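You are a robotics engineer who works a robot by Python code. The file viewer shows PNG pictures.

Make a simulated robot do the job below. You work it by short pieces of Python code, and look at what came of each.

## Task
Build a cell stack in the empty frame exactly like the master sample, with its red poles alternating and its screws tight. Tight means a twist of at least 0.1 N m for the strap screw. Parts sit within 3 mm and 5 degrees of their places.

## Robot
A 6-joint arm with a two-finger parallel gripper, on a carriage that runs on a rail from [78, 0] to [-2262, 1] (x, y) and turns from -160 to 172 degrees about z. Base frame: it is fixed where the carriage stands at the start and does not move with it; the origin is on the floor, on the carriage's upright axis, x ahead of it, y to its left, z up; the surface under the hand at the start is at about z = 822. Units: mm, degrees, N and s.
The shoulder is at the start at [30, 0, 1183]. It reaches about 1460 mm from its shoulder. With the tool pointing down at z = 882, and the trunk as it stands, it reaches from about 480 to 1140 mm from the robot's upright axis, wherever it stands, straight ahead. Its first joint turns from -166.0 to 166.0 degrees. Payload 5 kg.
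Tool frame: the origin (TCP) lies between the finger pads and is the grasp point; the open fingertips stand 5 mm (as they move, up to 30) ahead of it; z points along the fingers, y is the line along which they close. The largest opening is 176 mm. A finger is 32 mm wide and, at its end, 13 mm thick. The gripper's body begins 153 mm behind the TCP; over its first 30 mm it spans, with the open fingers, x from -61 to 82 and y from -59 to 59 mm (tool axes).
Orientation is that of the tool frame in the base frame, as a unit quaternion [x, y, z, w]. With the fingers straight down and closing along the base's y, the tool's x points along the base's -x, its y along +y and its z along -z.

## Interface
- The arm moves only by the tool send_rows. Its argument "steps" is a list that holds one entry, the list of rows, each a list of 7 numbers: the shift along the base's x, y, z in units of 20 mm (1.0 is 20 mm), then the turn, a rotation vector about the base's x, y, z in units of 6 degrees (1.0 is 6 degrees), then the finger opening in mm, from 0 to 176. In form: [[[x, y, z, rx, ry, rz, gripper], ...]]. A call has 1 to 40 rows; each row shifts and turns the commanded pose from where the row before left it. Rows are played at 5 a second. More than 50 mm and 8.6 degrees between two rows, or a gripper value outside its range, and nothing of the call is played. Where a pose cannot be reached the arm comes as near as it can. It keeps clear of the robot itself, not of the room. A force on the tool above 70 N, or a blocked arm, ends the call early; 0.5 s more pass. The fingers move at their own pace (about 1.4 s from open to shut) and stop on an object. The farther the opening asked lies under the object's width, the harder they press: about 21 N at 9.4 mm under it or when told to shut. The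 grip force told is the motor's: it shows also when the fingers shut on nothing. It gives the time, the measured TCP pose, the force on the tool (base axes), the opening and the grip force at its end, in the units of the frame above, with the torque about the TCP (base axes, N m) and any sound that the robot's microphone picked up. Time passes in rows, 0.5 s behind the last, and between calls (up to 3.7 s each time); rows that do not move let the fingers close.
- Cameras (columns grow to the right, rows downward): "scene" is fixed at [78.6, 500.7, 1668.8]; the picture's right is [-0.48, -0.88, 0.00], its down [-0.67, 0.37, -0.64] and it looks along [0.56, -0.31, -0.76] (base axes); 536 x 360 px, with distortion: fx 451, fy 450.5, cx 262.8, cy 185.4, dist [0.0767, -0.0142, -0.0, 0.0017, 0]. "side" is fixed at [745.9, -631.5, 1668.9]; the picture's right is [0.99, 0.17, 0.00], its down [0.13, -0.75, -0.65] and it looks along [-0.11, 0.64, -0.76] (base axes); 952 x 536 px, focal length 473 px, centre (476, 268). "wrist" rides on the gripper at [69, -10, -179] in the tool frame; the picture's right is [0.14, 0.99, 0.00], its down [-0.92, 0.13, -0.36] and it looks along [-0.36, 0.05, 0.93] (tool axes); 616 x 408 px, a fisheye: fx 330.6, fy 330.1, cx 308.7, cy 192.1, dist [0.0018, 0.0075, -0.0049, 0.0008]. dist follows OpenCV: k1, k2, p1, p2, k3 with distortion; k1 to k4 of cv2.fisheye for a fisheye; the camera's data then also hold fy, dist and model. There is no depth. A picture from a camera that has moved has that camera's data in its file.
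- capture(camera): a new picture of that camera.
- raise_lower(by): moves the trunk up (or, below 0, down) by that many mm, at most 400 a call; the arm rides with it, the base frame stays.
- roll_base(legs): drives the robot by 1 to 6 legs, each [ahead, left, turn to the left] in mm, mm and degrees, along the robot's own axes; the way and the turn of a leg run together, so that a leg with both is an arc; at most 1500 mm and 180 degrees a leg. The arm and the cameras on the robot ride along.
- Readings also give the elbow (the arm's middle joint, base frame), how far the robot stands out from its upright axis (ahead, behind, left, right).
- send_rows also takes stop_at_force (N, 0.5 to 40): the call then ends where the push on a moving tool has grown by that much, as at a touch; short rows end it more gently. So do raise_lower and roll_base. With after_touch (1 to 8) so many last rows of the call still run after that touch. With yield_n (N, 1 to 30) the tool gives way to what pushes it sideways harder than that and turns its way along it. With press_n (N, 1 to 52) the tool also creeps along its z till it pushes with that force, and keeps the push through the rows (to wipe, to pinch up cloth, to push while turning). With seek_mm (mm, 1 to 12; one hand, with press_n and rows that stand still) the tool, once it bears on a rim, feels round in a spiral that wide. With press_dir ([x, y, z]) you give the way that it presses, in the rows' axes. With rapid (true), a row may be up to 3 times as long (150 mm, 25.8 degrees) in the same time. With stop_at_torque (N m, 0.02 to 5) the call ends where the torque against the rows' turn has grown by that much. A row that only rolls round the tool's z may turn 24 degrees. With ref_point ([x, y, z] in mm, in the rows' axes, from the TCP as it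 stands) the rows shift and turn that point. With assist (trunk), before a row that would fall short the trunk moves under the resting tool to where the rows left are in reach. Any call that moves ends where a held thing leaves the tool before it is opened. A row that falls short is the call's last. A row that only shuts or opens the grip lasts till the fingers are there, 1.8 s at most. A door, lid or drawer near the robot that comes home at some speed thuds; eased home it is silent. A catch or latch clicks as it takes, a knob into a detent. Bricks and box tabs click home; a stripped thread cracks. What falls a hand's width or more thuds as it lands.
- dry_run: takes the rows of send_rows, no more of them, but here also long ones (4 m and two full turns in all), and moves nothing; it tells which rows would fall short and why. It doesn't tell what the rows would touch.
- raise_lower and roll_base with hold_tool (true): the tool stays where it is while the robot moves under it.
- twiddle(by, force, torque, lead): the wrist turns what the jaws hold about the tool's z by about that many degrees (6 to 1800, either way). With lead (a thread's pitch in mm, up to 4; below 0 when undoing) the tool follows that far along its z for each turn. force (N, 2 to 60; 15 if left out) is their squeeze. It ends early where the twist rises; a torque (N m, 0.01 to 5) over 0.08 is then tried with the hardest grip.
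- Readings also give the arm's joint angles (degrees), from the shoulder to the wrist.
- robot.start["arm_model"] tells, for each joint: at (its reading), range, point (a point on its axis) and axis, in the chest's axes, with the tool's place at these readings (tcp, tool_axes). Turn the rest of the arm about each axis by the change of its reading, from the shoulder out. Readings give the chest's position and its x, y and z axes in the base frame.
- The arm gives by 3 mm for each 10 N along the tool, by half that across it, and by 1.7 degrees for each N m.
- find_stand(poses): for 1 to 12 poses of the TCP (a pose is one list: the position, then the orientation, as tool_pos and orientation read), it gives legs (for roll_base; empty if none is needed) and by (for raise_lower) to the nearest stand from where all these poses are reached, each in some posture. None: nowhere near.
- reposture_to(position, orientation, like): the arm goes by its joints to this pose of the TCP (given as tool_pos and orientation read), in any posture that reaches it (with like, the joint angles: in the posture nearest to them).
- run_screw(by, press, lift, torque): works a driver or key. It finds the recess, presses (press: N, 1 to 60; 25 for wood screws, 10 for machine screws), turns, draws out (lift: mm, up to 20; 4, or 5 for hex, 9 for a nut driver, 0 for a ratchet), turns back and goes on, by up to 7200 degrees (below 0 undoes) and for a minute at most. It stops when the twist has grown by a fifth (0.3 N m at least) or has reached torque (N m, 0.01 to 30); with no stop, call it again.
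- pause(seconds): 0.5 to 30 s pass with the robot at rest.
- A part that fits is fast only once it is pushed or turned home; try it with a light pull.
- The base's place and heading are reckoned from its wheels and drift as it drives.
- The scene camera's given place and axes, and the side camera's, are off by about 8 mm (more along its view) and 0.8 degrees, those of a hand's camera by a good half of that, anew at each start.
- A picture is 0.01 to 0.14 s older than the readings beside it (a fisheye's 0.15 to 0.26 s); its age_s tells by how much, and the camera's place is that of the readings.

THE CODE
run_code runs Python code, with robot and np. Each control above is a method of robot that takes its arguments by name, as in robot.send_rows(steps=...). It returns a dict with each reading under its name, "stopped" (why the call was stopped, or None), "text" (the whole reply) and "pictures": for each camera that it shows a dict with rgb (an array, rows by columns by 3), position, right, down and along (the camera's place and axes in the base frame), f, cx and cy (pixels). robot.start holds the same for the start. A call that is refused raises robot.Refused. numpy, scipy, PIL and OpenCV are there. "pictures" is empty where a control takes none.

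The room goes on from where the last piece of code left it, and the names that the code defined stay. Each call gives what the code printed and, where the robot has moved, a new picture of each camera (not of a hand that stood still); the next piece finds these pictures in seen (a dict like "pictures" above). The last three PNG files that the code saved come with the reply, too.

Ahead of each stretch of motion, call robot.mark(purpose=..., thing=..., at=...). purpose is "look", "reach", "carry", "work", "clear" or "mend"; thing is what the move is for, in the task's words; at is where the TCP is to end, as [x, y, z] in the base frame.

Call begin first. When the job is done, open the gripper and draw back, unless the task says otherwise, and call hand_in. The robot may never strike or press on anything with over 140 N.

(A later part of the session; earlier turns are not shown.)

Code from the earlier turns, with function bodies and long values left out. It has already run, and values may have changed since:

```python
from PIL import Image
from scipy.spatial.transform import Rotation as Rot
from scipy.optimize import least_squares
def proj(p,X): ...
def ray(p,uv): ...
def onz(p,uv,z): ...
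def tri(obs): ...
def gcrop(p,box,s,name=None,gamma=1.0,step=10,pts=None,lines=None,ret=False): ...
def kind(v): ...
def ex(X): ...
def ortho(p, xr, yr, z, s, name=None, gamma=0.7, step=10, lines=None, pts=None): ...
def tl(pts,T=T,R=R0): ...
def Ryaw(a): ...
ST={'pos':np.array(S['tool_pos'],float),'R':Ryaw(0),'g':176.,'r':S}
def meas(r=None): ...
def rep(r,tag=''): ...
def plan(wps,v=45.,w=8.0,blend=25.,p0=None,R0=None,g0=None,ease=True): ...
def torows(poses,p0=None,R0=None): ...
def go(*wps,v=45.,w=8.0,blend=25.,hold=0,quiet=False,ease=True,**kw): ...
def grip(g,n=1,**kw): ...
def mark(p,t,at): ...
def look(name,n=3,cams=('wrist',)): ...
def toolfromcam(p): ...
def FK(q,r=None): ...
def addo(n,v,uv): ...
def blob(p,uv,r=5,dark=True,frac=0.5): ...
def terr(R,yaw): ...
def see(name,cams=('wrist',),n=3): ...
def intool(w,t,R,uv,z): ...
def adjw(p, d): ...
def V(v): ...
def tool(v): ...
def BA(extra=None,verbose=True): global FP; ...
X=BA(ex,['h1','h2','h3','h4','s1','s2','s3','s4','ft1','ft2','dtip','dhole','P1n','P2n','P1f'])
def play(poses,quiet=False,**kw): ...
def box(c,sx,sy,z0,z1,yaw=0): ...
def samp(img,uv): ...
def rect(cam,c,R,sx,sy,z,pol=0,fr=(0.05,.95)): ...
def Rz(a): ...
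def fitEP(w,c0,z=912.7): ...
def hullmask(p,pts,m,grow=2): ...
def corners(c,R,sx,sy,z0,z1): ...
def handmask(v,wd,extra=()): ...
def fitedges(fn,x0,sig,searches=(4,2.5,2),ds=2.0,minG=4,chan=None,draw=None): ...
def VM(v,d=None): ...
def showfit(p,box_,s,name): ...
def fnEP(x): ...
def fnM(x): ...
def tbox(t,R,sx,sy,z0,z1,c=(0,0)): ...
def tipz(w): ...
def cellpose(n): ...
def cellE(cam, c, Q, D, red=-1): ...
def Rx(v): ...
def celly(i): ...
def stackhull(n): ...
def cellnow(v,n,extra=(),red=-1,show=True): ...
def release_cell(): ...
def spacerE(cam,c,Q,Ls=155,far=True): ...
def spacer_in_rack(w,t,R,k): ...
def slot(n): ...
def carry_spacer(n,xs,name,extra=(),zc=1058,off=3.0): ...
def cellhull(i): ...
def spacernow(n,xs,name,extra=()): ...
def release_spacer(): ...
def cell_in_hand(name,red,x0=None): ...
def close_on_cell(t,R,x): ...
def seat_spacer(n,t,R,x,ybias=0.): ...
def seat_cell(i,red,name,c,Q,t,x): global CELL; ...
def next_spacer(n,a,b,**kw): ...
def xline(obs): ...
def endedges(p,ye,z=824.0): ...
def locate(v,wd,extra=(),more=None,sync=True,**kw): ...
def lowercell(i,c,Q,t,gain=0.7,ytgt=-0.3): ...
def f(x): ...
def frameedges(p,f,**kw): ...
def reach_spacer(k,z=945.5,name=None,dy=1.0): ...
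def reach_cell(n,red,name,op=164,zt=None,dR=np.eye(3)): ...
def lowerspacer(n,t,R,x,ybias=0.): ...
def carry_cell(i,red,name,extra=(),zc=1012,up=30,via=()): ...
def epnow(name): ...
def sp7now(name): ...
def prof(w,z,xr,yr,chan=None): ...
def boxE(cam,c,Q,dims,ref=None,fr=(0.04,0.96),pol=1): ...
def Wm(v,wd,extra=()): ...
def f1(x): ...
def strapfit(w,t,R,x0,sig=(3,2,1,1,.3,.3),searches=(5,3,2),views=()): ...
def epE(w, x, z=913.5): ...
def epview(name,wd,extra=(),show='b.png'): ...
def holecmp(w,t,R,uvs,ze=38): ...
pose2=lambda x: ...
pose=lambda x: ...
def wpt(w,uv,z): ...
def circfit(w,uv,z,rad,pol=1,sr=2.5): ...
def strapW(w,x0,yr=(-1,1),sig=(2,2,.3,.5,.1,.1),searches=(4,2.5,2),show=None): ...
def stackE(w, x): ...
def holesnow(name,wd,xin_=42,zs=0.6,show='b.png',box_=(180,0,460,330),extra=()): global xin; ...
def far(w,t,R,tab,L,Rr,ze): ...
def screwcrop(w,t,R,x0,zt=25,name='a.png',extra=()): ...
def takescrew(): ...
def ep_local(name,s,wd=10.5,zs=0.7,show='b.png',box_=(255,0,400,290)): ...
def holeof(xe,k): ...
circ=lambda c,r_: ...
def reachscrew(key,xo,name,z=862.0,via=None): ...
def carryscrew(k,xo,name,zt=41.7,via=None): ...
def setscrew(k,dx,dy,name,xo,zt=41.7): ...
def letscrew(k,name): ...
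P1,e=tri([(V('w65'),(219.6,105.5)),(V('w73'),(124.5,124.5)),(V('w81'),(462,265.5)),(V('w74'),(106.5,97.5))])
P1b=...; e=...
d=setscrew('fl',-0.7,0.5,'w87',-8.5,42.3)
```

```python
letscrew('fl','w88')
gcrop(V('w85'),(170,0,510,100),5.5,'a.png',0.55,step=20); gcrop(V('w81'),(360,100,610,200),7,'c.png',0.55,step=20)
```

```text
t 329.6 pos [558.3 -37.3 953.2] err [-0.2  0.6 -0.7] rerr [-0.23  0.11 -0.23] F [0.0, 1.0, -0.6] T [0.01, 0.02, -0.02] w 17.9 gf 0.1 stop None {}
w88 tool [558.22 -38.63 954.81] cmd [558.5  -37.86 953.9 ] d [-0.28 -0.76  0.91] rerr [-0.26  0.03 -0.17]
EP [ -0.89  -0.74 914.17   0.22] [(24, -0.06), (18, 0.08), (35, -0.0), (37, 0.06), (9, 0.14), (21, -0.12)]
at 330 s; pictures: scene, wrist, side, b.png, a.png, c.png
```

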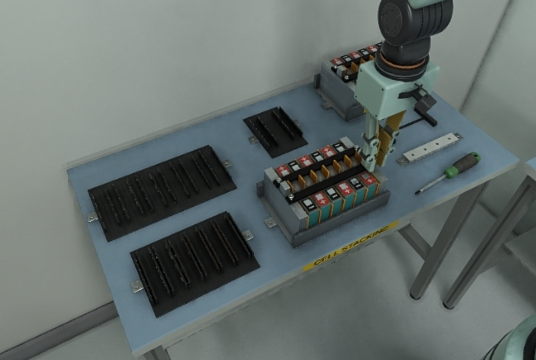

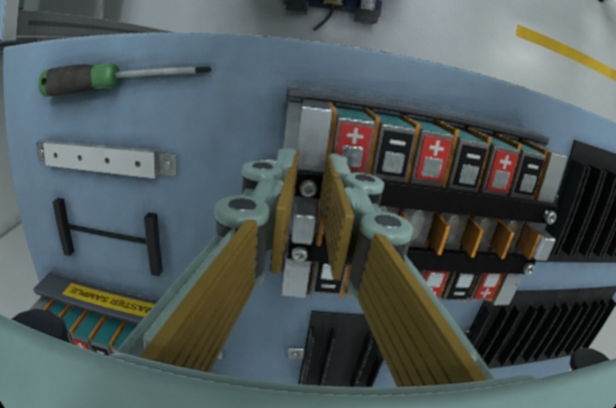

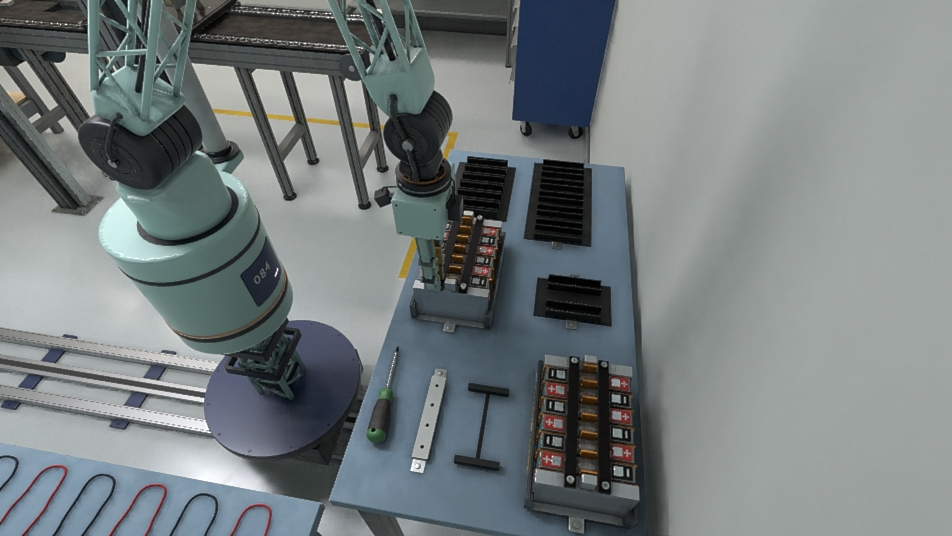

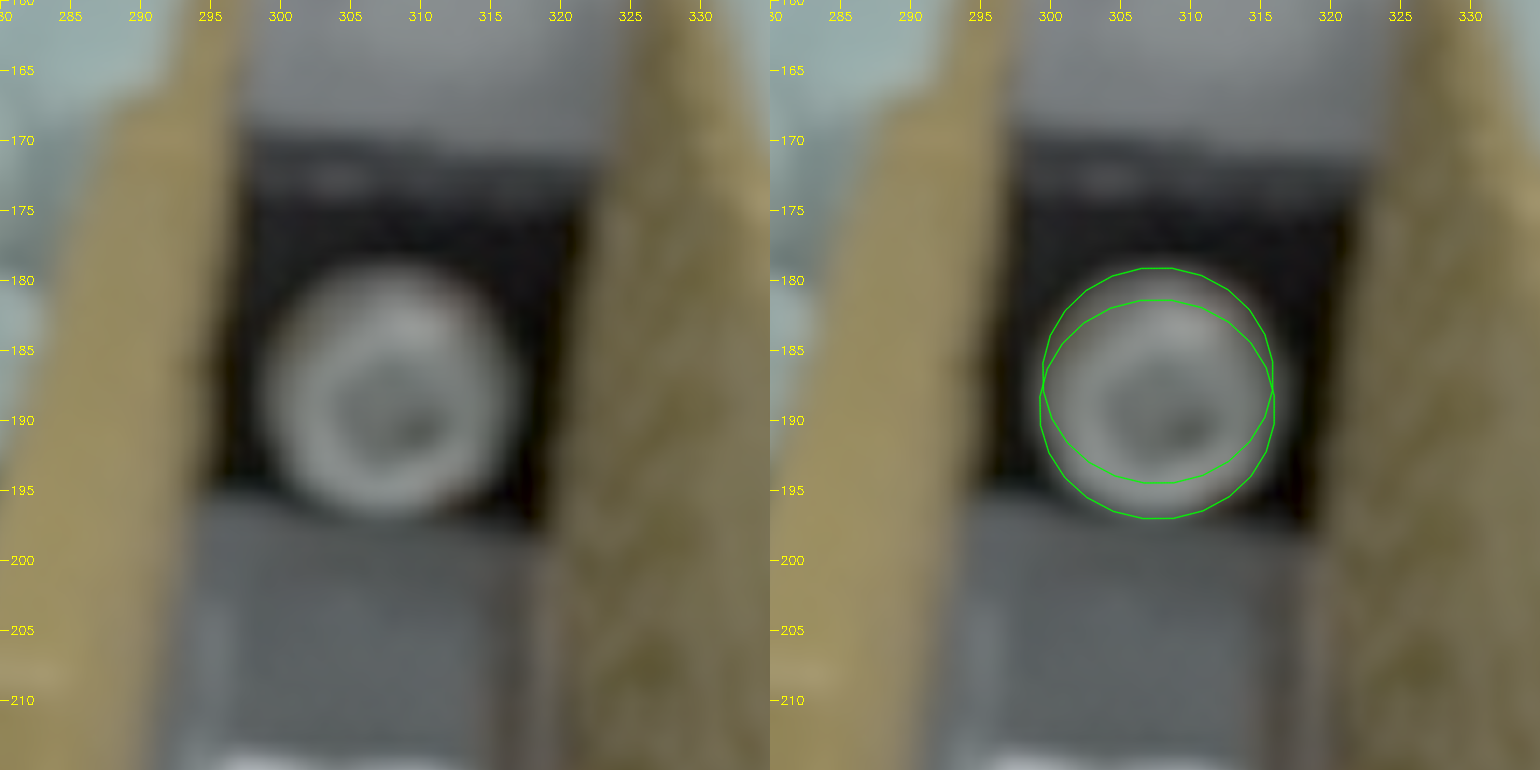

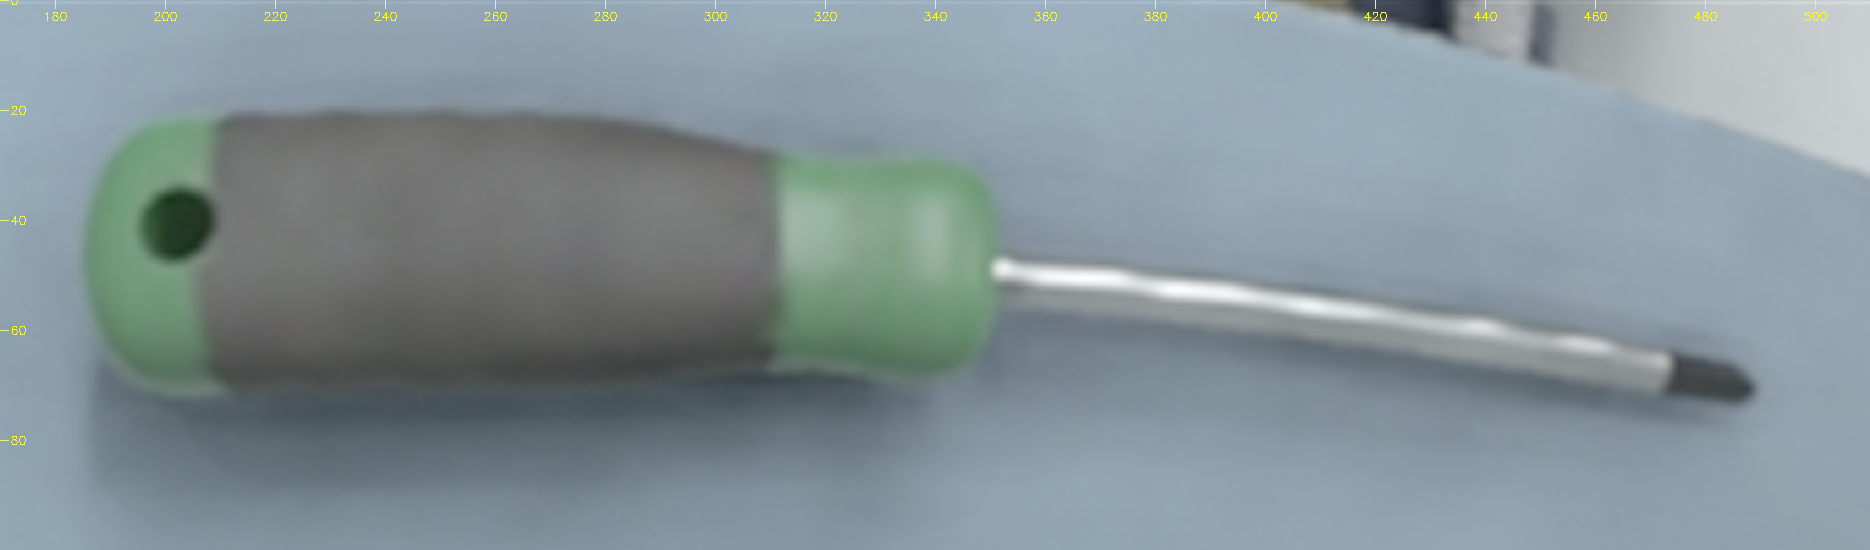

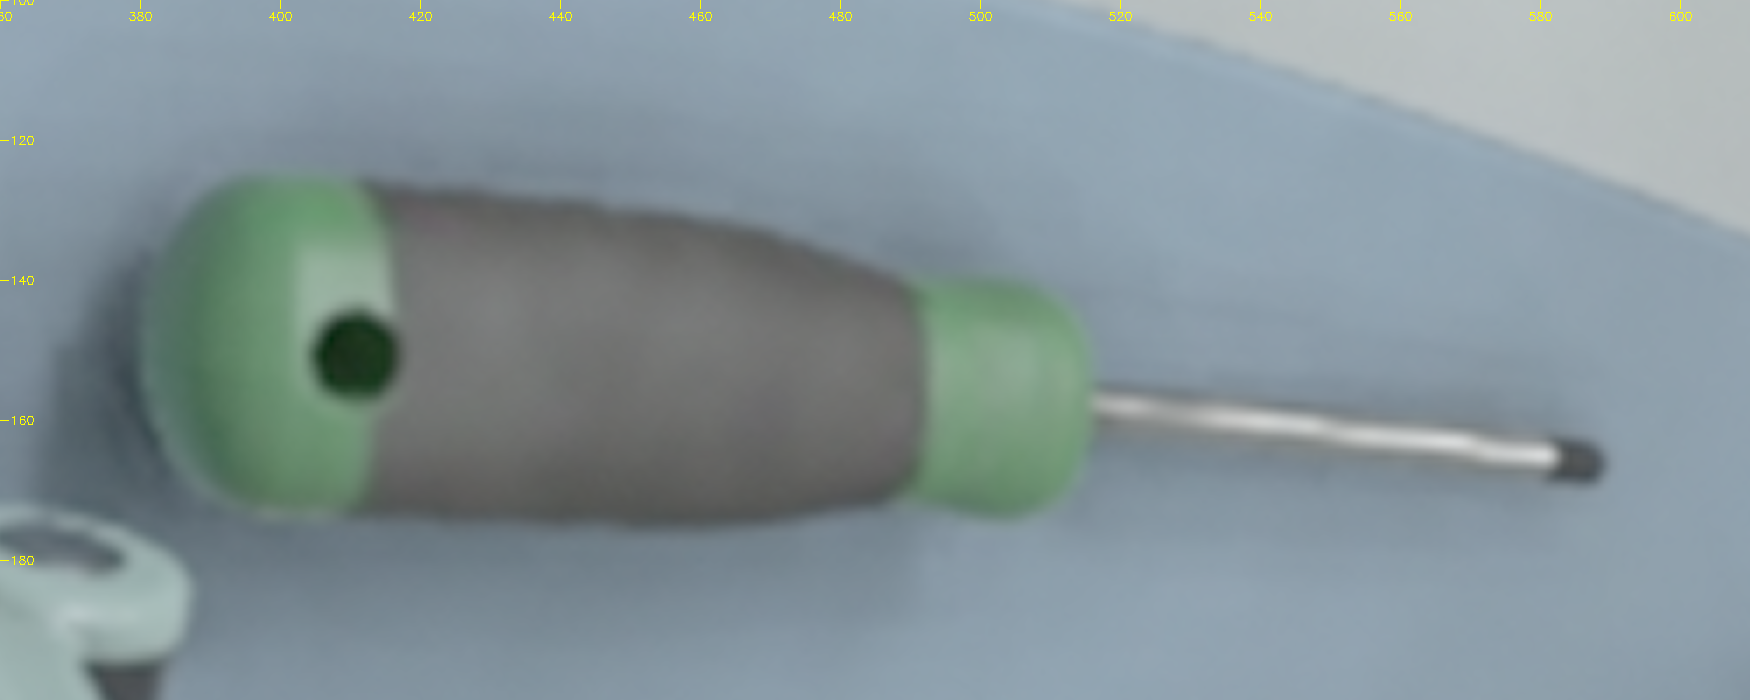

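```python
w85,w81,w88,w4=V('w85'),V('w81'),V('w88'),V('w4')
T,e=tri([(w85,(489,70.5)),(w81,(589.5,166.3)),(w4,(721/1.5,(688-612)/1.5)),(w88,(211.5,69.5))]); print('tip',T.round(2),e)
J,e=tri([(w85,(350.5,51)),(w4,(526/1.5,(658-612)/1.5)),(w88,(116,75))]); print('junction',J.round(2),e)
def cylE(cam,P0,u,s0,s1,r0,r1,pol=0,ch=None):
    A=P0-u*s0; B=P0-u*s1; n=np.cross(u,(A+B)/2-cam['position']); n/=np.linalg.norm(n); E=[]
    for sg in (-1,1):
        a,b=A+sg*r0*n,B+sg*r1*n; k=np.cross(b-a,sg*n)@(a-cam['position']); E.append((cam,a,b,(-1 if k>0 else 1)*pol,ch))
    return E
def udir(yaw,pit): return Rz(yaw)@np.array([0,np.cos(np.radians(pit)),-np.sin(np.radians(pit))])
SS=[104,110,116,124,134,144,154,164,174,184,192]
BL=(-1,0,1)
def drvE(cams,x):
    u=udir(x[3],x[4]); E=[]
    for cm in cams:
        E+=cylE(cm,x[:3],u,5,11,2.9,2.9,1)
        E+=cylE(cm,x[:3],u,20,90,x[5],x[5],1,BL)
        for i in range(len(SS)-1): E+=cylE(cm,x[:3],u,SS[i],SS[i+1],x[6+i],x[7+i],1,BL)
    return E
x0=np.r_[T,3.2,2.8,3,[11.5,12.5,12,12,14,16,16.5,16.5,16.5,16.5,16]]
cams=[w85,w81,w88,w4,V('w1'),V('w73'),V('w65'),V('side76'),V('scene76')]
for cm in cams: cm['mask']=None
xd,info=fitedges(lambda x:drvE(cams,x),x0,[1,.3,1,1,1,.3]+[2]*11,searches=(4,2.5,2),minG=3); print(xd.round(2))
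showfit(w85,(170,0,510,100),5.5,'a.png'); showfit(w81,(360,100,610,200),7,'b.png')
DT=xd[:3]; DU=udir(xd[3],xd[4]); print(DU, 'axis at 150,190',(DT-150*DU).round(1),(DT-190*DU).round(1))
# rear end
for cm,uv in ((w85,(185,46)),(w4,(294/1.5,(648-612)/1.5))):
    d_=ray(cm,uv)[0]; A_=np.c_[d_,DU]; s_=np.linalg.lstsq(A_,DT-cm['position'],rcond=None)[0]; print('end s',s_[1])
# tables
for uv in ((239,54),(231,160),(228,290),(400,75),(600,132)): print('own',onz(w81,uv,820).round(1))
for uv in ((231,36),(236,2),(120,37),(10,47)): print('other',onz(w81,uv,820).round(1))
```

```text
tip [ 498.08 -138.85  825.01] [array([0.5, 0.5]), array([0.1, 0.4]), array([-0.9, -0.7]), array([ 0.2, -0.2])]
junction [ 506.31 -239.87  833.08] [array([1.3, 0.5]), array([-1.4, -1.3]), array([0.2, 0.6])]
[ 498.3  -138.79  823.44    4.11    3.79    3.15   12.05   13.32   12.58   12.2    14.04   15.59   16.14   16.16   16.15   16.44   16.53]
[-0.0715704   0.99524791 -0.06602478] axis at 150,190 [ 509.  -288.1  833.3] [ 511.9 -327.9  836. ]
end s 206.83935792626718
end s 205.07163223985572
own [ 464.2 -443.6  820. ]
own [ 538.5 -443.5  820. ]
own [ 655.2 -443.8  820. ]
own [ 464.3 -335.4  820. ]
own [ 464.9 -131.6  820. ]
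other [ 452.3 -450.3  820. ]
other [ 428.6 -449.7  820. ]
other [ 453.2 -536.1  820. ]
other [ 451.9 -665.3  820. ]
at 330 s; pictures: a.png, b.png
```

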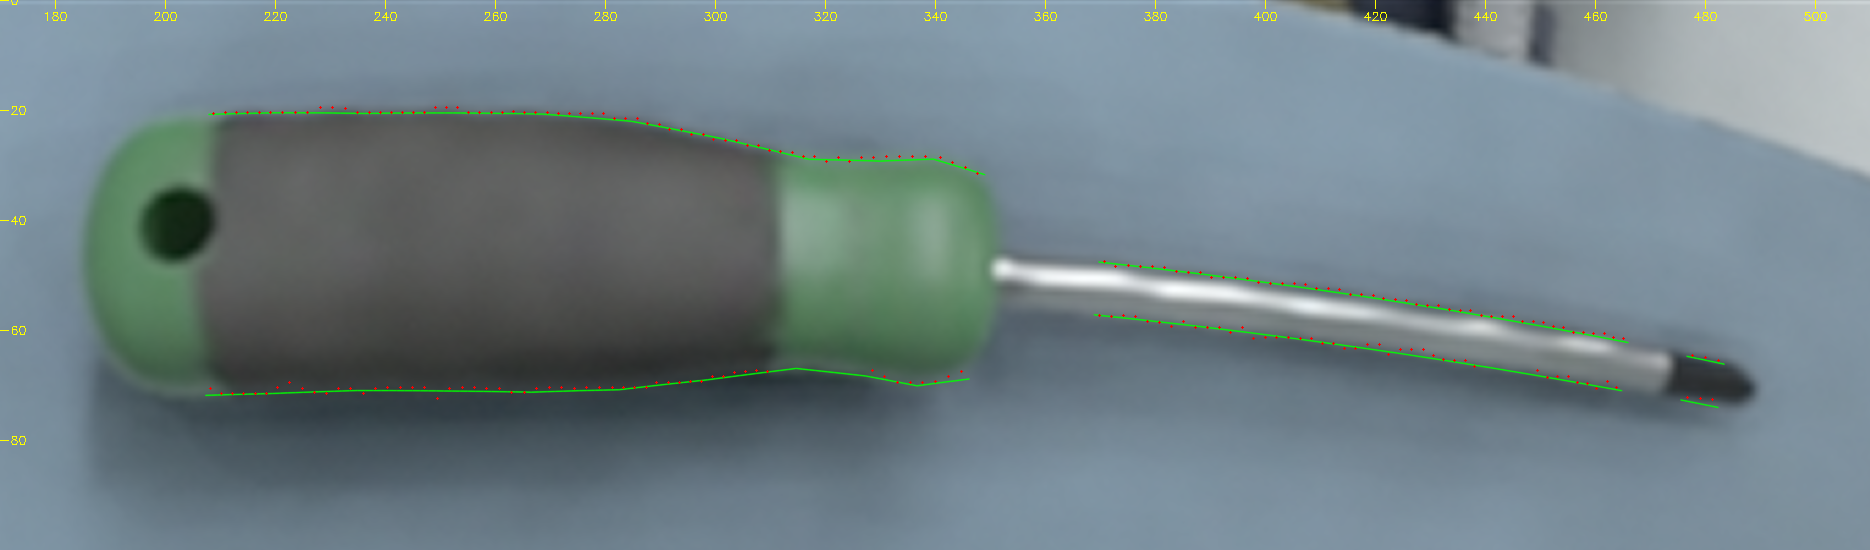

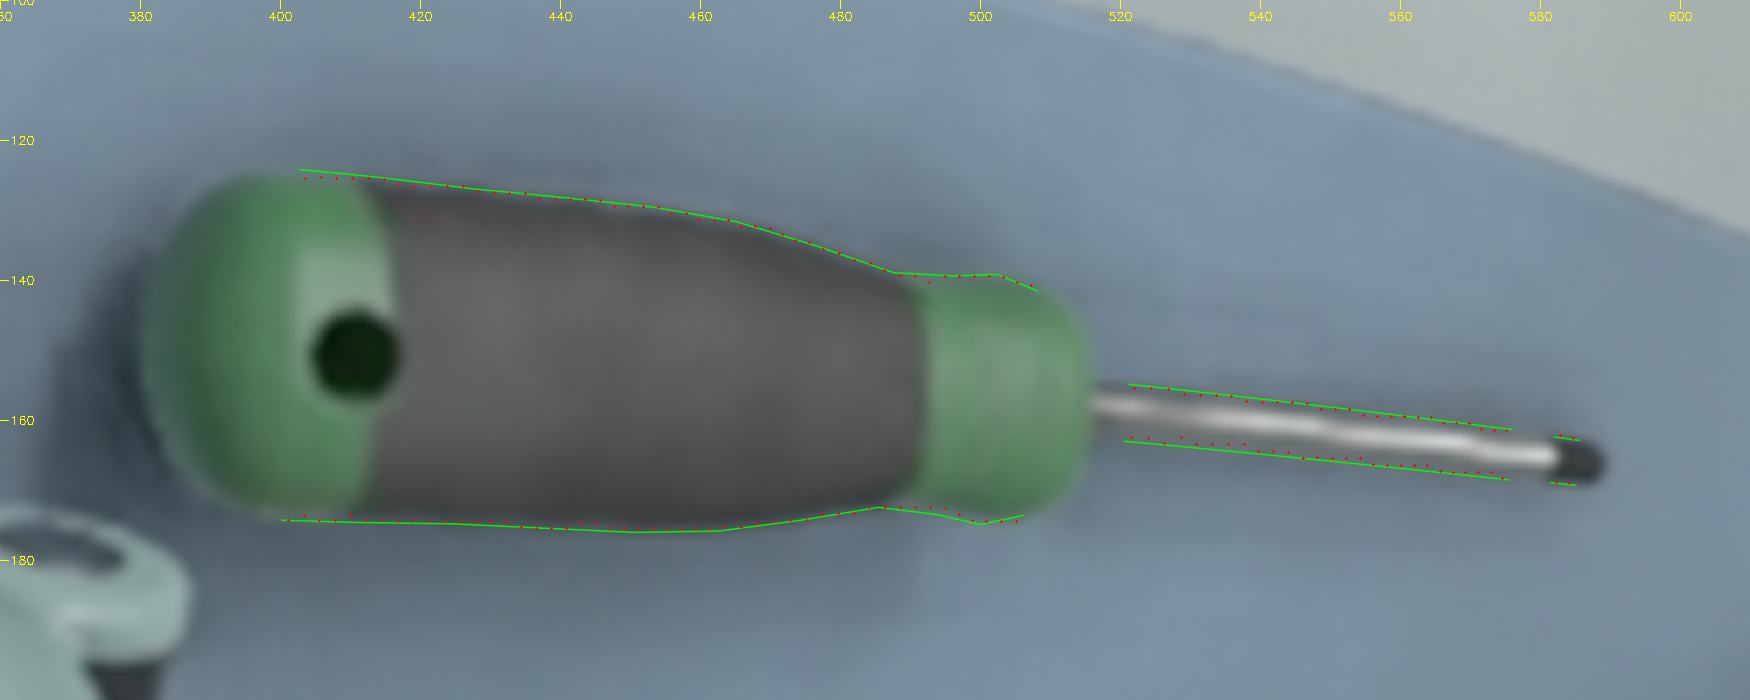

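```python
def bbox(t,R,xr,yr,zr):
    k=np.array([[xr[0],yr[0]],[xr[1],yr[0]],[xr[1],yr[1]],[xr[0],yr[1]],[xr[0],yr[0]]])
    lo=np.c_[k,np.full(5,zr[0])]@R.T+t; hi=np.c_[k,np.full(5,zr[1])]@R.T+t
    return [hi,lo]+[np.array([lo[i],hi[i]]) for i in range(4)]
look('w89',3,('wrist','side','scene'))
ims=[]
for n in ('89','64'):
    t_,R_=tool('w'+n); cm=V('side'+n); q=proj(cm,t_+R_@[0,0,-190]); bx=(int(q[0])-65,int(q[1])-110,int(q[0])+65,int(q[1])+100)
    L=bbox(t_,R_,(-41,41),(-59,59),(-153,-240))
    ims.append(gcrop(cm,bx,6,None,0.7,ret=True,step=20,lines=L))
Image.fromarray(np.hstack(ims)).save('a.png')
ims=[]
for n in ('89','64'):
    t_,R_=tool('w'+n); cm=V('scene'+n); q=proj(cm,t_+R_@[0,0,-150]); bx=(int(q[0])-65,int(q[1])-100,int(q[0])+65,int(q[1])+90)
    L=bbox(t_,R_,(-41,41),(-59,59),(-153,-240))
    ims.append(gcrop(cm,bx,6,None,0.7,ret=True,step=20,lines=L))
Image.fromarray(np.hstack(ims)).save('b.png')
ims=[gcrop(V(n),(130,140,480,260),5,None,0.7,ret=True,step=20) for n in ('w89','w70')]
Image.fromarray(np.vstack(ims)).save('c.png')
```

```text
at 330 s; pictures: a.png, b.png, c.png
```

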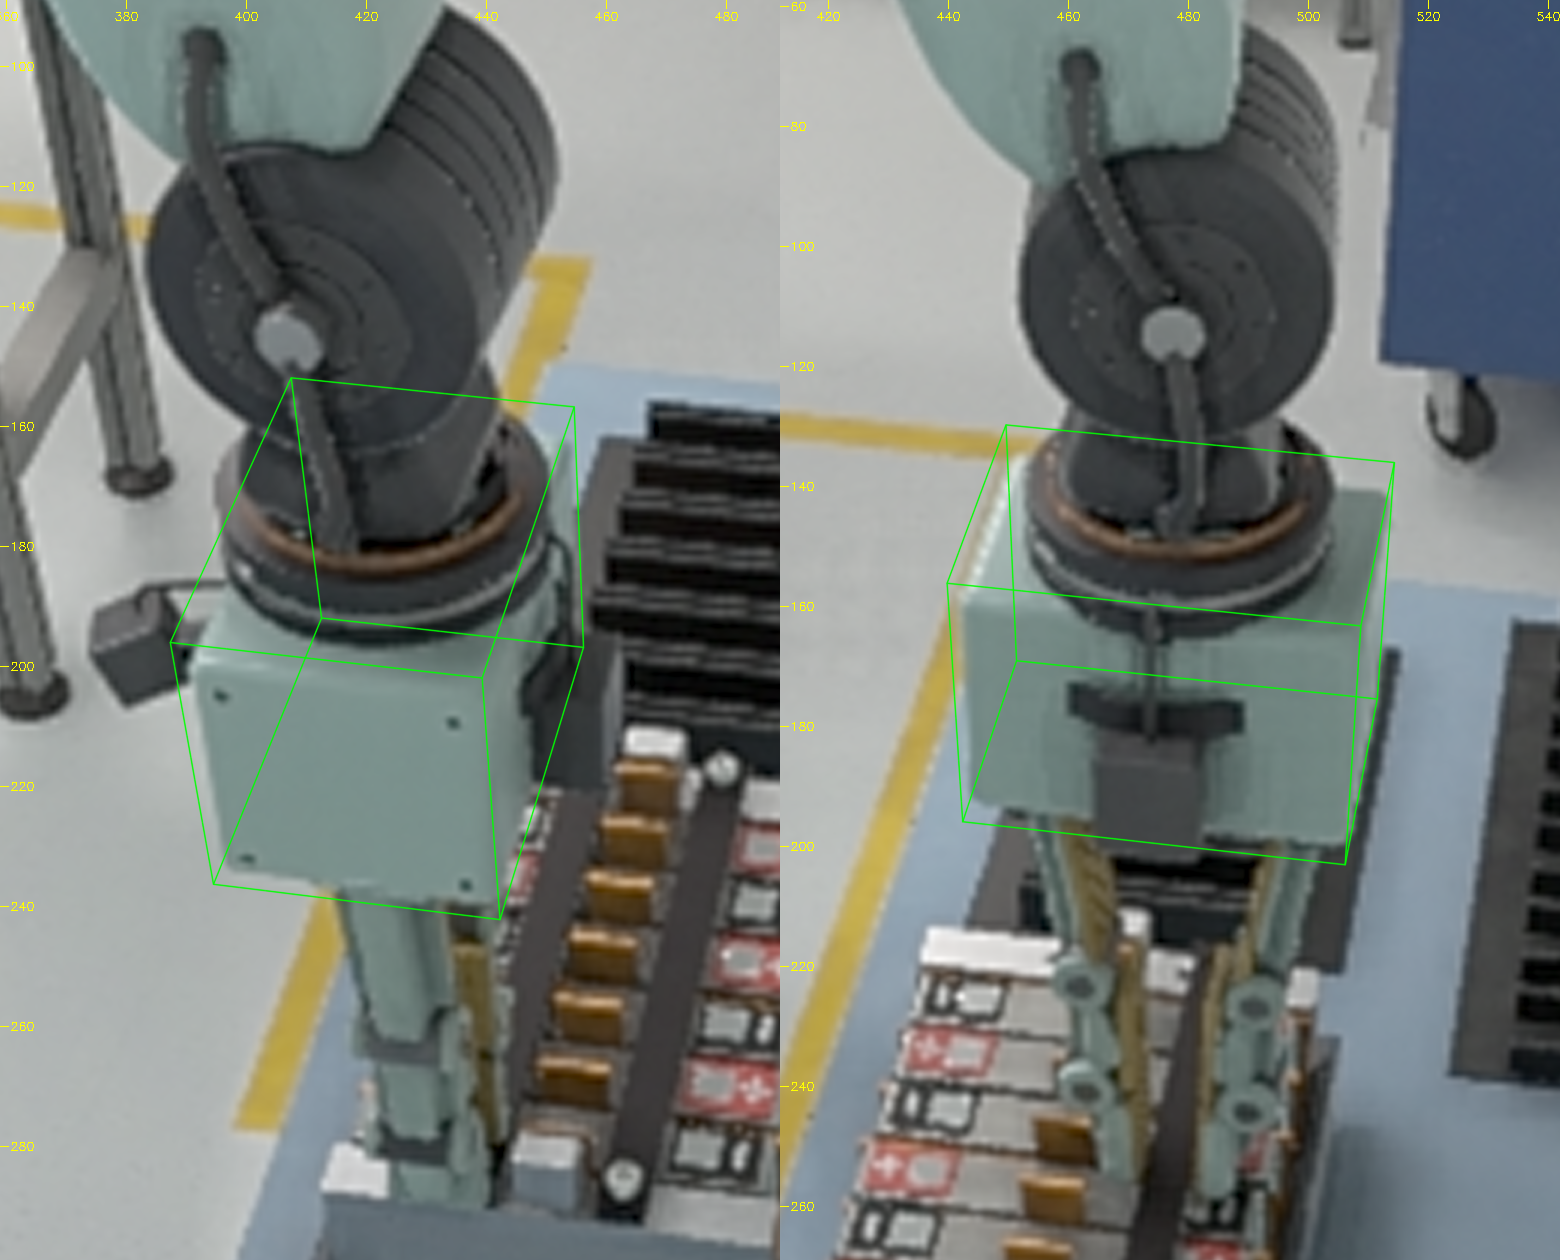

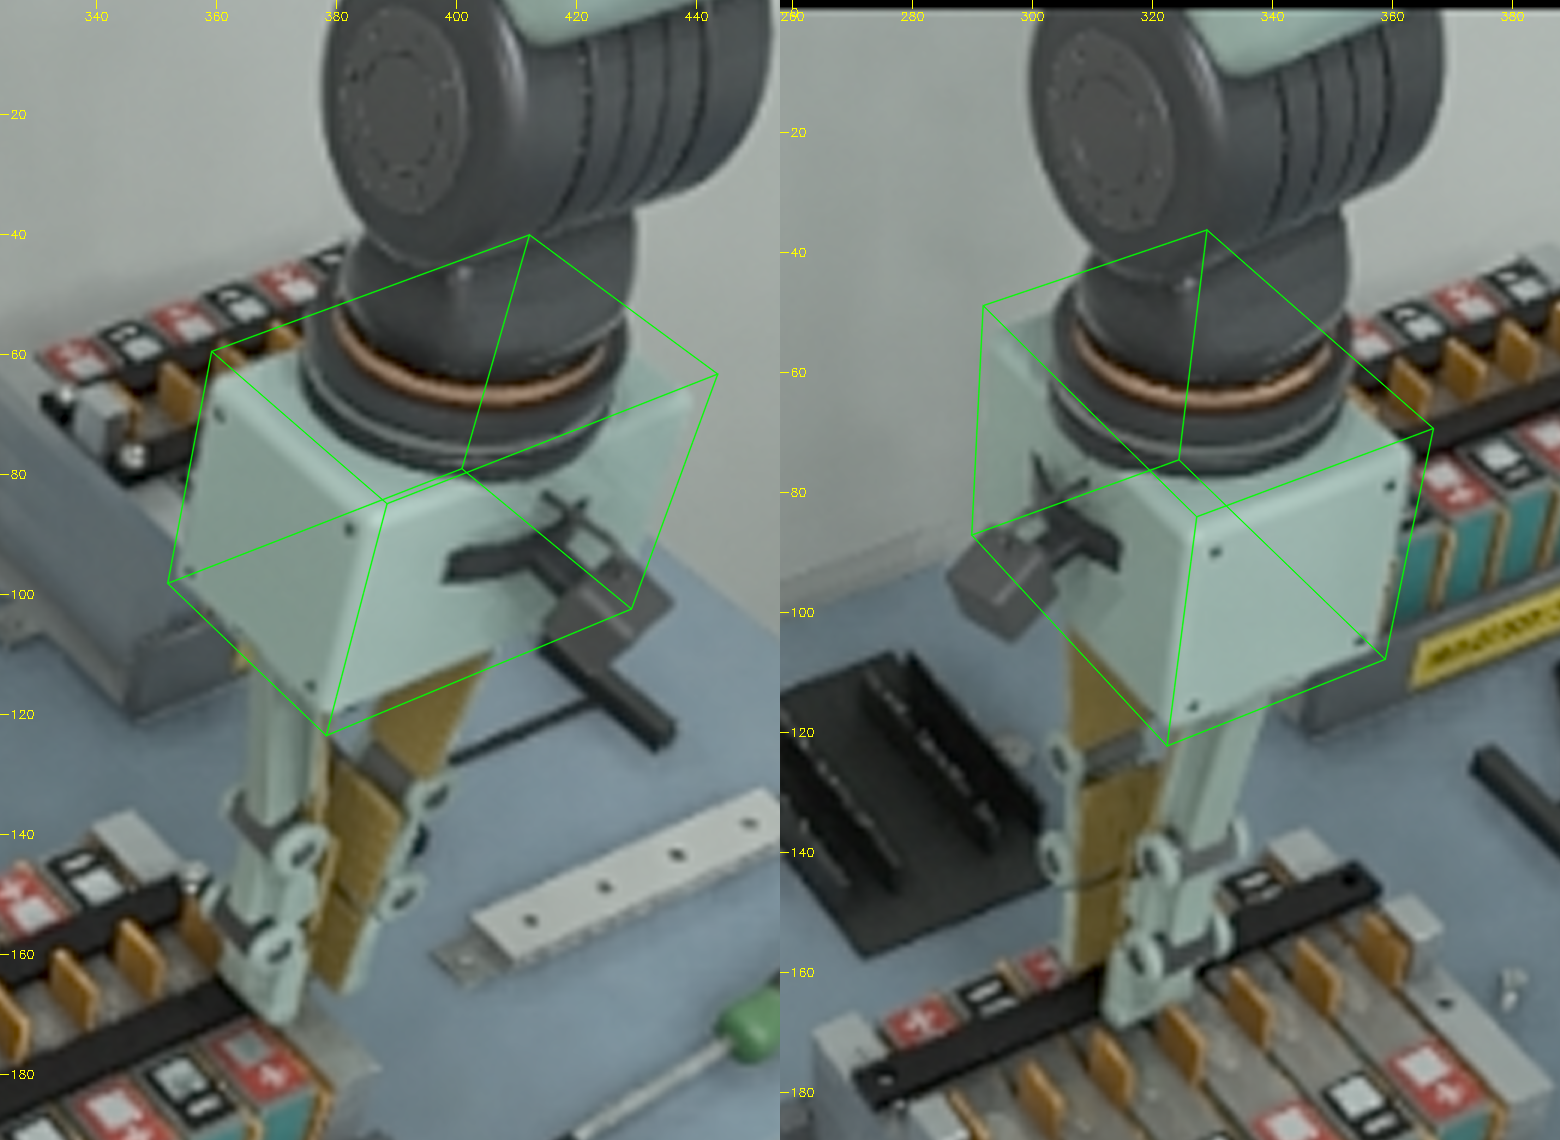

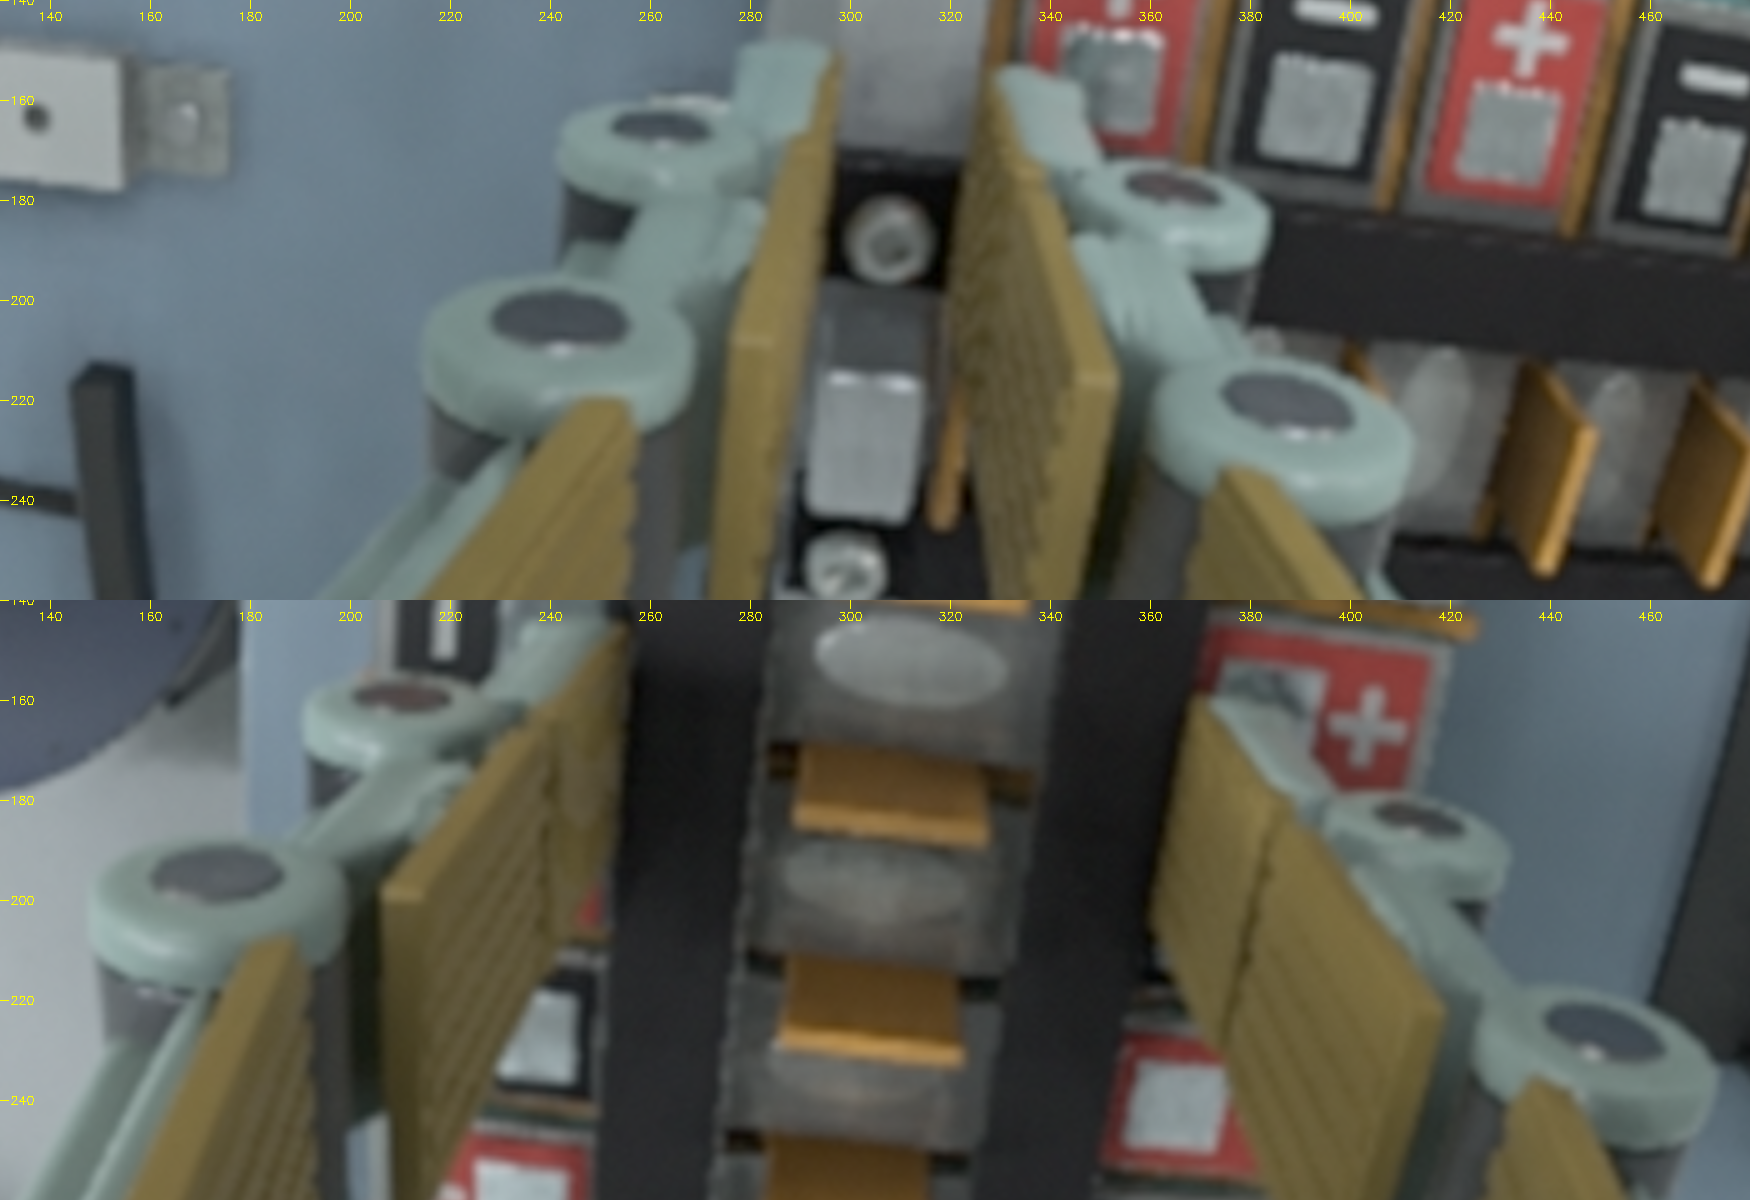

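```python
def capfit(obs):
    def res(x):
        r=[]
        for n,wd,s,uv in obs:
            t_,R_=tool(n); r+=list(proj(V(n),t_+R_@[x[0],s*(wd/2+x[1]),x[2]+tipz(wd)-29])-uv)
        return r
    s=least_squares(res,[20,14,-10]); print(s.x.round(2),np.round(s.fun,1))
capfit([('w89',17.9,-1,(262.2,165.3)),('w89',17.9,1,(364.7,177.5)),('w70',73.8,-1,(210.5,159.5)),('w70',73.8,1,(414,184))])
capfit([('w89',17.9,-1,(242,203.5)),('w89',17.9,1,(387.5,220.3)),('w70',73.8,-1,(173.3,194.8)),('w70',73.8,1,(451,226.7))])
capfit([('w89',17.9,-1,(284.5,208.3)),('w89',17.9,1,(345,215.3)),('w70',73.8,-1,(213.5,199))])
def Rlev(yaw,pit): return Rz(yaw)@Rx([90-pit,0,0])@Ryaw(90)
RG=Rlev(6.5,5.2); print(RG.round(3))
G=np.array([511.0,-313.5,842.0])
p=ST['pos']
wps=[(p+[0,0,28],None,18,14),([550,-110,1000],Rx([8,0,0])@Ryaw(12),50),([520,-300,930],Rlev(0,18),50),(G+[0,-4,22],RG,50)]
ps=plan(wps,45,8.2,25); print(len(ps)); d=robot.dry_run(steps=[torows(ps+[(G,RG,50)])]); print(d['text'])
print(robot.find_stand(poses=[list(map(float,G))+list(map(float,Rot.from_matrix(RG).as_quat()))])['text'])
```

```text
[ 17.18  18.02 -15.39] [ 0.  -0.1 -0.1  0.  -0.2 -0.  -0.1  0.1]
[ 17.33  19.03 -65.96] [ 0.   0.  -0.2 -0.2 -0.4  0.1 -0.2 -0. ]
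[ 16.27   2.89 -63.14] [ 0.2 -0.2  0.5 -0.3  0.2  0.6]
[[ 0.01  -0.994 -0.113]
 [-0.09  -0.113  0.989]
 [-0.996  0.    -0.091]]
19
every row is in reach
legs: []
by: 0.0
at 330 s; pictures: scene, wrist, side
```

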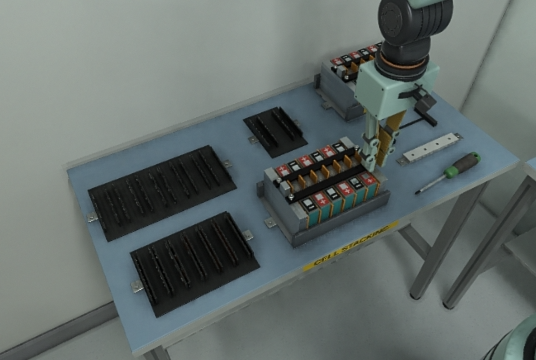

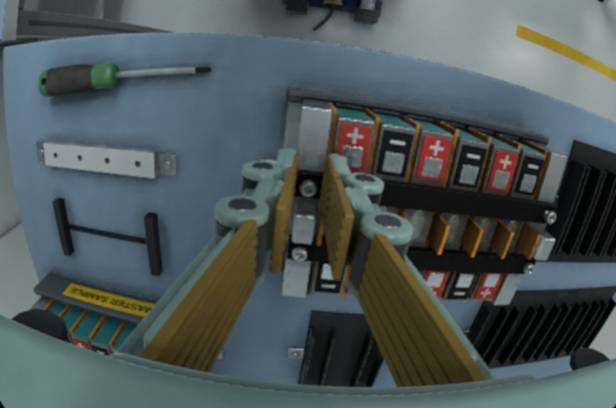

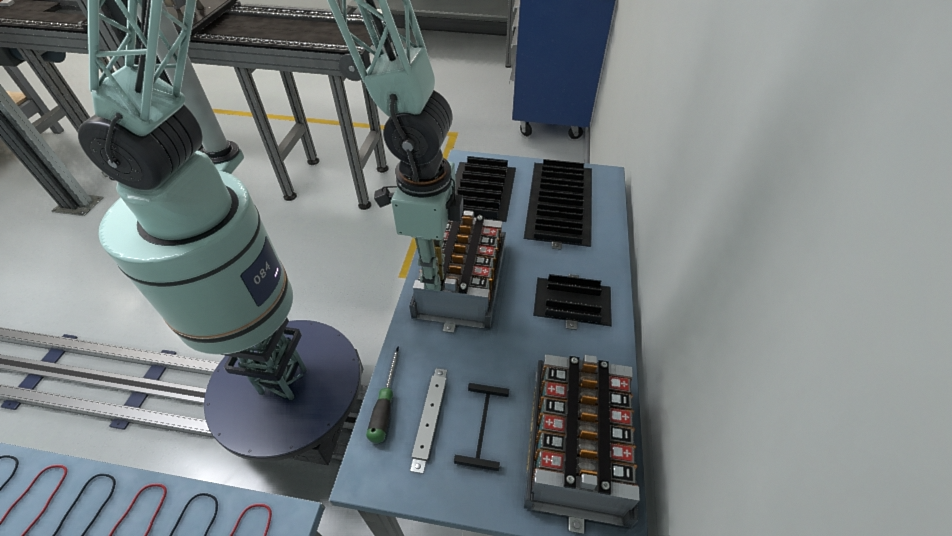

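```python
def Rlev(yaw,pit): return Rz(yaw)@Rx([90-pit,0,0])@Ryaw(-90)
AM=robot.start['arm_model']; CH=np.array([0,0,1183.4]); IDX=[0,1,3,4,5,6]
def fk(q):
    Rm=np.eye(3); tt=np.zeros(3); pts=[]; axs=[]
    for k,i in enumerate(IDX):
        a=np.array(AM['axis'][i]);a/=np.linalg.norm(a); pt=np.array(AM['point'][i]); Q=Rot.from_rotvec(a*np.radians(q[k]-AM['at'][i])).as_matrix()
        pts.append(Rm@pt+tt+CH); axs.append(Rm@a); tt=tt+Rm@(pt-Q@pt); Rm=Rm@Q
    return Rm@np.array(AM['tcp'])+tt+CH, Rm@np.array(AM['tool_axes']).T, pts, axs
def ik(p,R,q0):
    f=lambda q:np.r_[fk(q)[0]-p,200*Rot.from_matrix(fk(q)[1]@R.T).as_rotvec()]
    return least_squares(f,q0).x
def qnow(): return np.array(ST['r']['joint angles'])[IDX]
def handpts(p,R,wd):
    P_=[[x,s*(wd/2+y),z] for x in(-17.3,17.3) for s in(-1,1) for y in (0,30) for z in np.arange(-150,tipz(wd)+1,10)]
    P_+=[[x,y,z] for x in(-41,41) for y in np.linspace(-59,59,7) for z in np.linspace(-240,-153,7)]+[[-62,y,z] for y in(-25,0,25) for z in(-153,-190,-220)]
    return np.array(P_)@R.T+p
def clear(P_):
    def dbox(P_,lo,hi): d=np.maximum(np.maximum(np.array(lo)-P_,P_-np.array(hi)),0); return np.linalg.norm(d,axis=1).min()
    return dbox(P_,[464,-443.7,780],[982,568,820]),dbox(P_,[-900,-1200,780],[453,-450,835]),dbox(P_,[505,-56,820],[682,187,938]),dbox(P_,[583,-378,820],[613,-172,832])
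def checkpath(ps,tipz_=None,every=1):
    q=qnow()
    for i,(p_,R_,g_) in enumerate(ps):
        q1=ik(p_,R_,q); dq=np.abs(q1-q).max(); q=q1; _,_,pts,axs=fk(q)
        hp=handpts(p_,R_,max(g_,33)); body=hp[(hp-p_)@R_[:,2]<-150]
        wr=np.array([pts[4]+axs[4]*s for s in(-70,0,70)])
        ex='' if tipz_ is None else ' drv '+str(np.round(clear(np.array([p_+R_[:,2]*s for s in np.linspace(60,tipz_,12)]))))
        if i%every==0 or i==len(ps)-1: print(i,p_.round(0),'q',q.round(0),'dq',round(dq),'hand',np.round(clear(hp)),'body',np.round(clear(body)[:2]),'wrist',np.round(np.array(clear(wr)[:2])-55),ex)
    print('elbow',pts[2].round(0),'wrist',pts[4].round(0))
RG=Rlev(6.0,4.5); G=np.array([511.0,-313.5,840.5]); p=ST['pos']
wps=[(p+[0,0,28],None,18,14),([552,-95,995],Rx([6,0,0])@Ryaw(-8),18),([520,-285,915],Rlev(4,16),52),(G+[0,-3,20],RG,52,16)]
ps=plan(wps,45,8.2,25); checkpath(ps+[(G,RG,52)]); print(robot.dry_run(steps=[torows(ps+[(G,RG,52)])])['text'])
```

```text
0 [559. -38. 961.] q [  4.  29. 135.   0.  17.  -4.] dq 1 hand [111. 388.   0. 133.] body [294. 455.] wrist [419. 527.] 
1 [558. -39. 975.] q [  4.  27. 134.   0.  18.  -4.] dq 2 hand [125. 391.   7. 142.] body [308. 463.] wrist [433. 537.] 
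2 [556. -59. 987.] q [  8.  26. 134.   6.  21. -11.] dq 7 hand [135. 376.  19. 140.] body [316. 450.] wrist [442. 524.] 
3 [551. -97. 991.] q [ 15.  27. 132.  16.  24. -20.] dq 9 hand [134. 335.  28. 126.] body [315. 417.] wrist [440. 492.] 
4 [ 549. -113.  987.] q [ 18.  29. 129.  18.  31. -20.] dq 7 hand [126. 321.  27. 119.] body [302. 397.] wrist [430. 468.] 
5 [ 546. -128.  981.] q [ 21.  31. 126.  20.  38. -19.] dq 7 hand [117. 305.  29. 114.] body [285. 368.] wrist [414. 441.] 
6 [ 544. -143.  975.] q [ 25.  34. 122.  21.  44. -18.] dq 6 hand [108. 289.  36. 110.] body [267. 339.] wrist [395. 412.] 
7 [ 541. -159.  968.] q [ 28.  37. 119.  22.  50. -16.] dq 6 hand [100. 274.  46. 107.] body [248. 308.] wrist [372. 382.] 
8 [ 539. -174.  962.] q [ 31.  41. 116.  23.  56. -13.] dq 6 hand [ 93. 257.  59. 105.] body [228. 278.] wrist [347. 352.] 
9 [ 536. -189.  955.] q [ 34.  44. 113.  25.  61. -11.] dq 6 hand [ 87. 238.  74. 101.] body [207. 248.] wrist [320. 322.] 
10 [ 534. -204.  949.] q [ 36.  47. 110.  26.  67.  -8.] dq 5 hand [ 82. 218.  90.  95.] body [185. 219.] wrist [291. 292.] 
11 [ 531. -220.  943.] q [ 39.  50. 107.  27.  72.  -5.] dq 5 hand [ 78. 190. 108.  90.] body [164. 190.] wrist [264. 260.] 
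12 [ 528. -235.  936.] q [ 42.  53. 105.  29.  76.  -2.] dq 5 hand [ 75. 163. 126.  85.] body [142. 163.] wrist [240. 225.] 
13 [ 526. -250.  930.] q [ 44.  56. 103.  30.  81.   2.] dq 4 hand [ 72. 136. 145.  77.] body [121. 136.] wrist [220. 189.] 
14 [ 523. -265.  923.] q [ 47.  59. 101.  32.  85.   6.] dq 4 hand [ 71. 112. 165.  69.] body [101. 112.] wrist [203. 152.] 
15 [ 521. -279.  915.] q [49. 62. 99. 34. 88. 10.] dq 4 hand [ 68.  88. 184.  59.] body [81. 88.] wrist [188. 114.] 
16 [ 518. -290.  905.] q [50. 65. 97. 34. 91. 11.] dq 3 hand [ 60.  69. 196.  50.] body [62. 69.] wrist [178.  84.] 
17 [ 516. -298.  892.] q [51. 68. 94. 34. 94. 10.] dq 3 hand [ 43.  50. 205.  39.] body [43. 50.] wrist [171.  56.] 
18 [ 514. -306.  879.] q [51. 70. 91. 34. 97. 10.] dq 3 hand [ 28.  30. 213.  30.] body [28. 30.] wrist [163.  28.] 
19 [ 512. -314.  865.] q [ 51.  73.  89.  33. 100.  10.] dq 3 hand [ 25.  16. 221.  22.] body [25. 16.] wrist [156.   0.] 
20 [ 511. -316.  860.] q [ 51.  74.  88.  33. 101.  10.] dq 1 hand [ 21.  16. 224.  19.] body [24. 16.] wrist [155.  -9.] 
21 [ 511. -314.  840.] q [ 51.  76.  87.  33. 100.  10.] dq 2 hand [  1.  16. 221.   9.] body [19. 16.] wrist [145. -24.] 
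elbow [ 430. -500. 1302.] wrist [ 546. -644.  867.]
every row is in reach
at 330 s; pictures: scene, wrist, side
```

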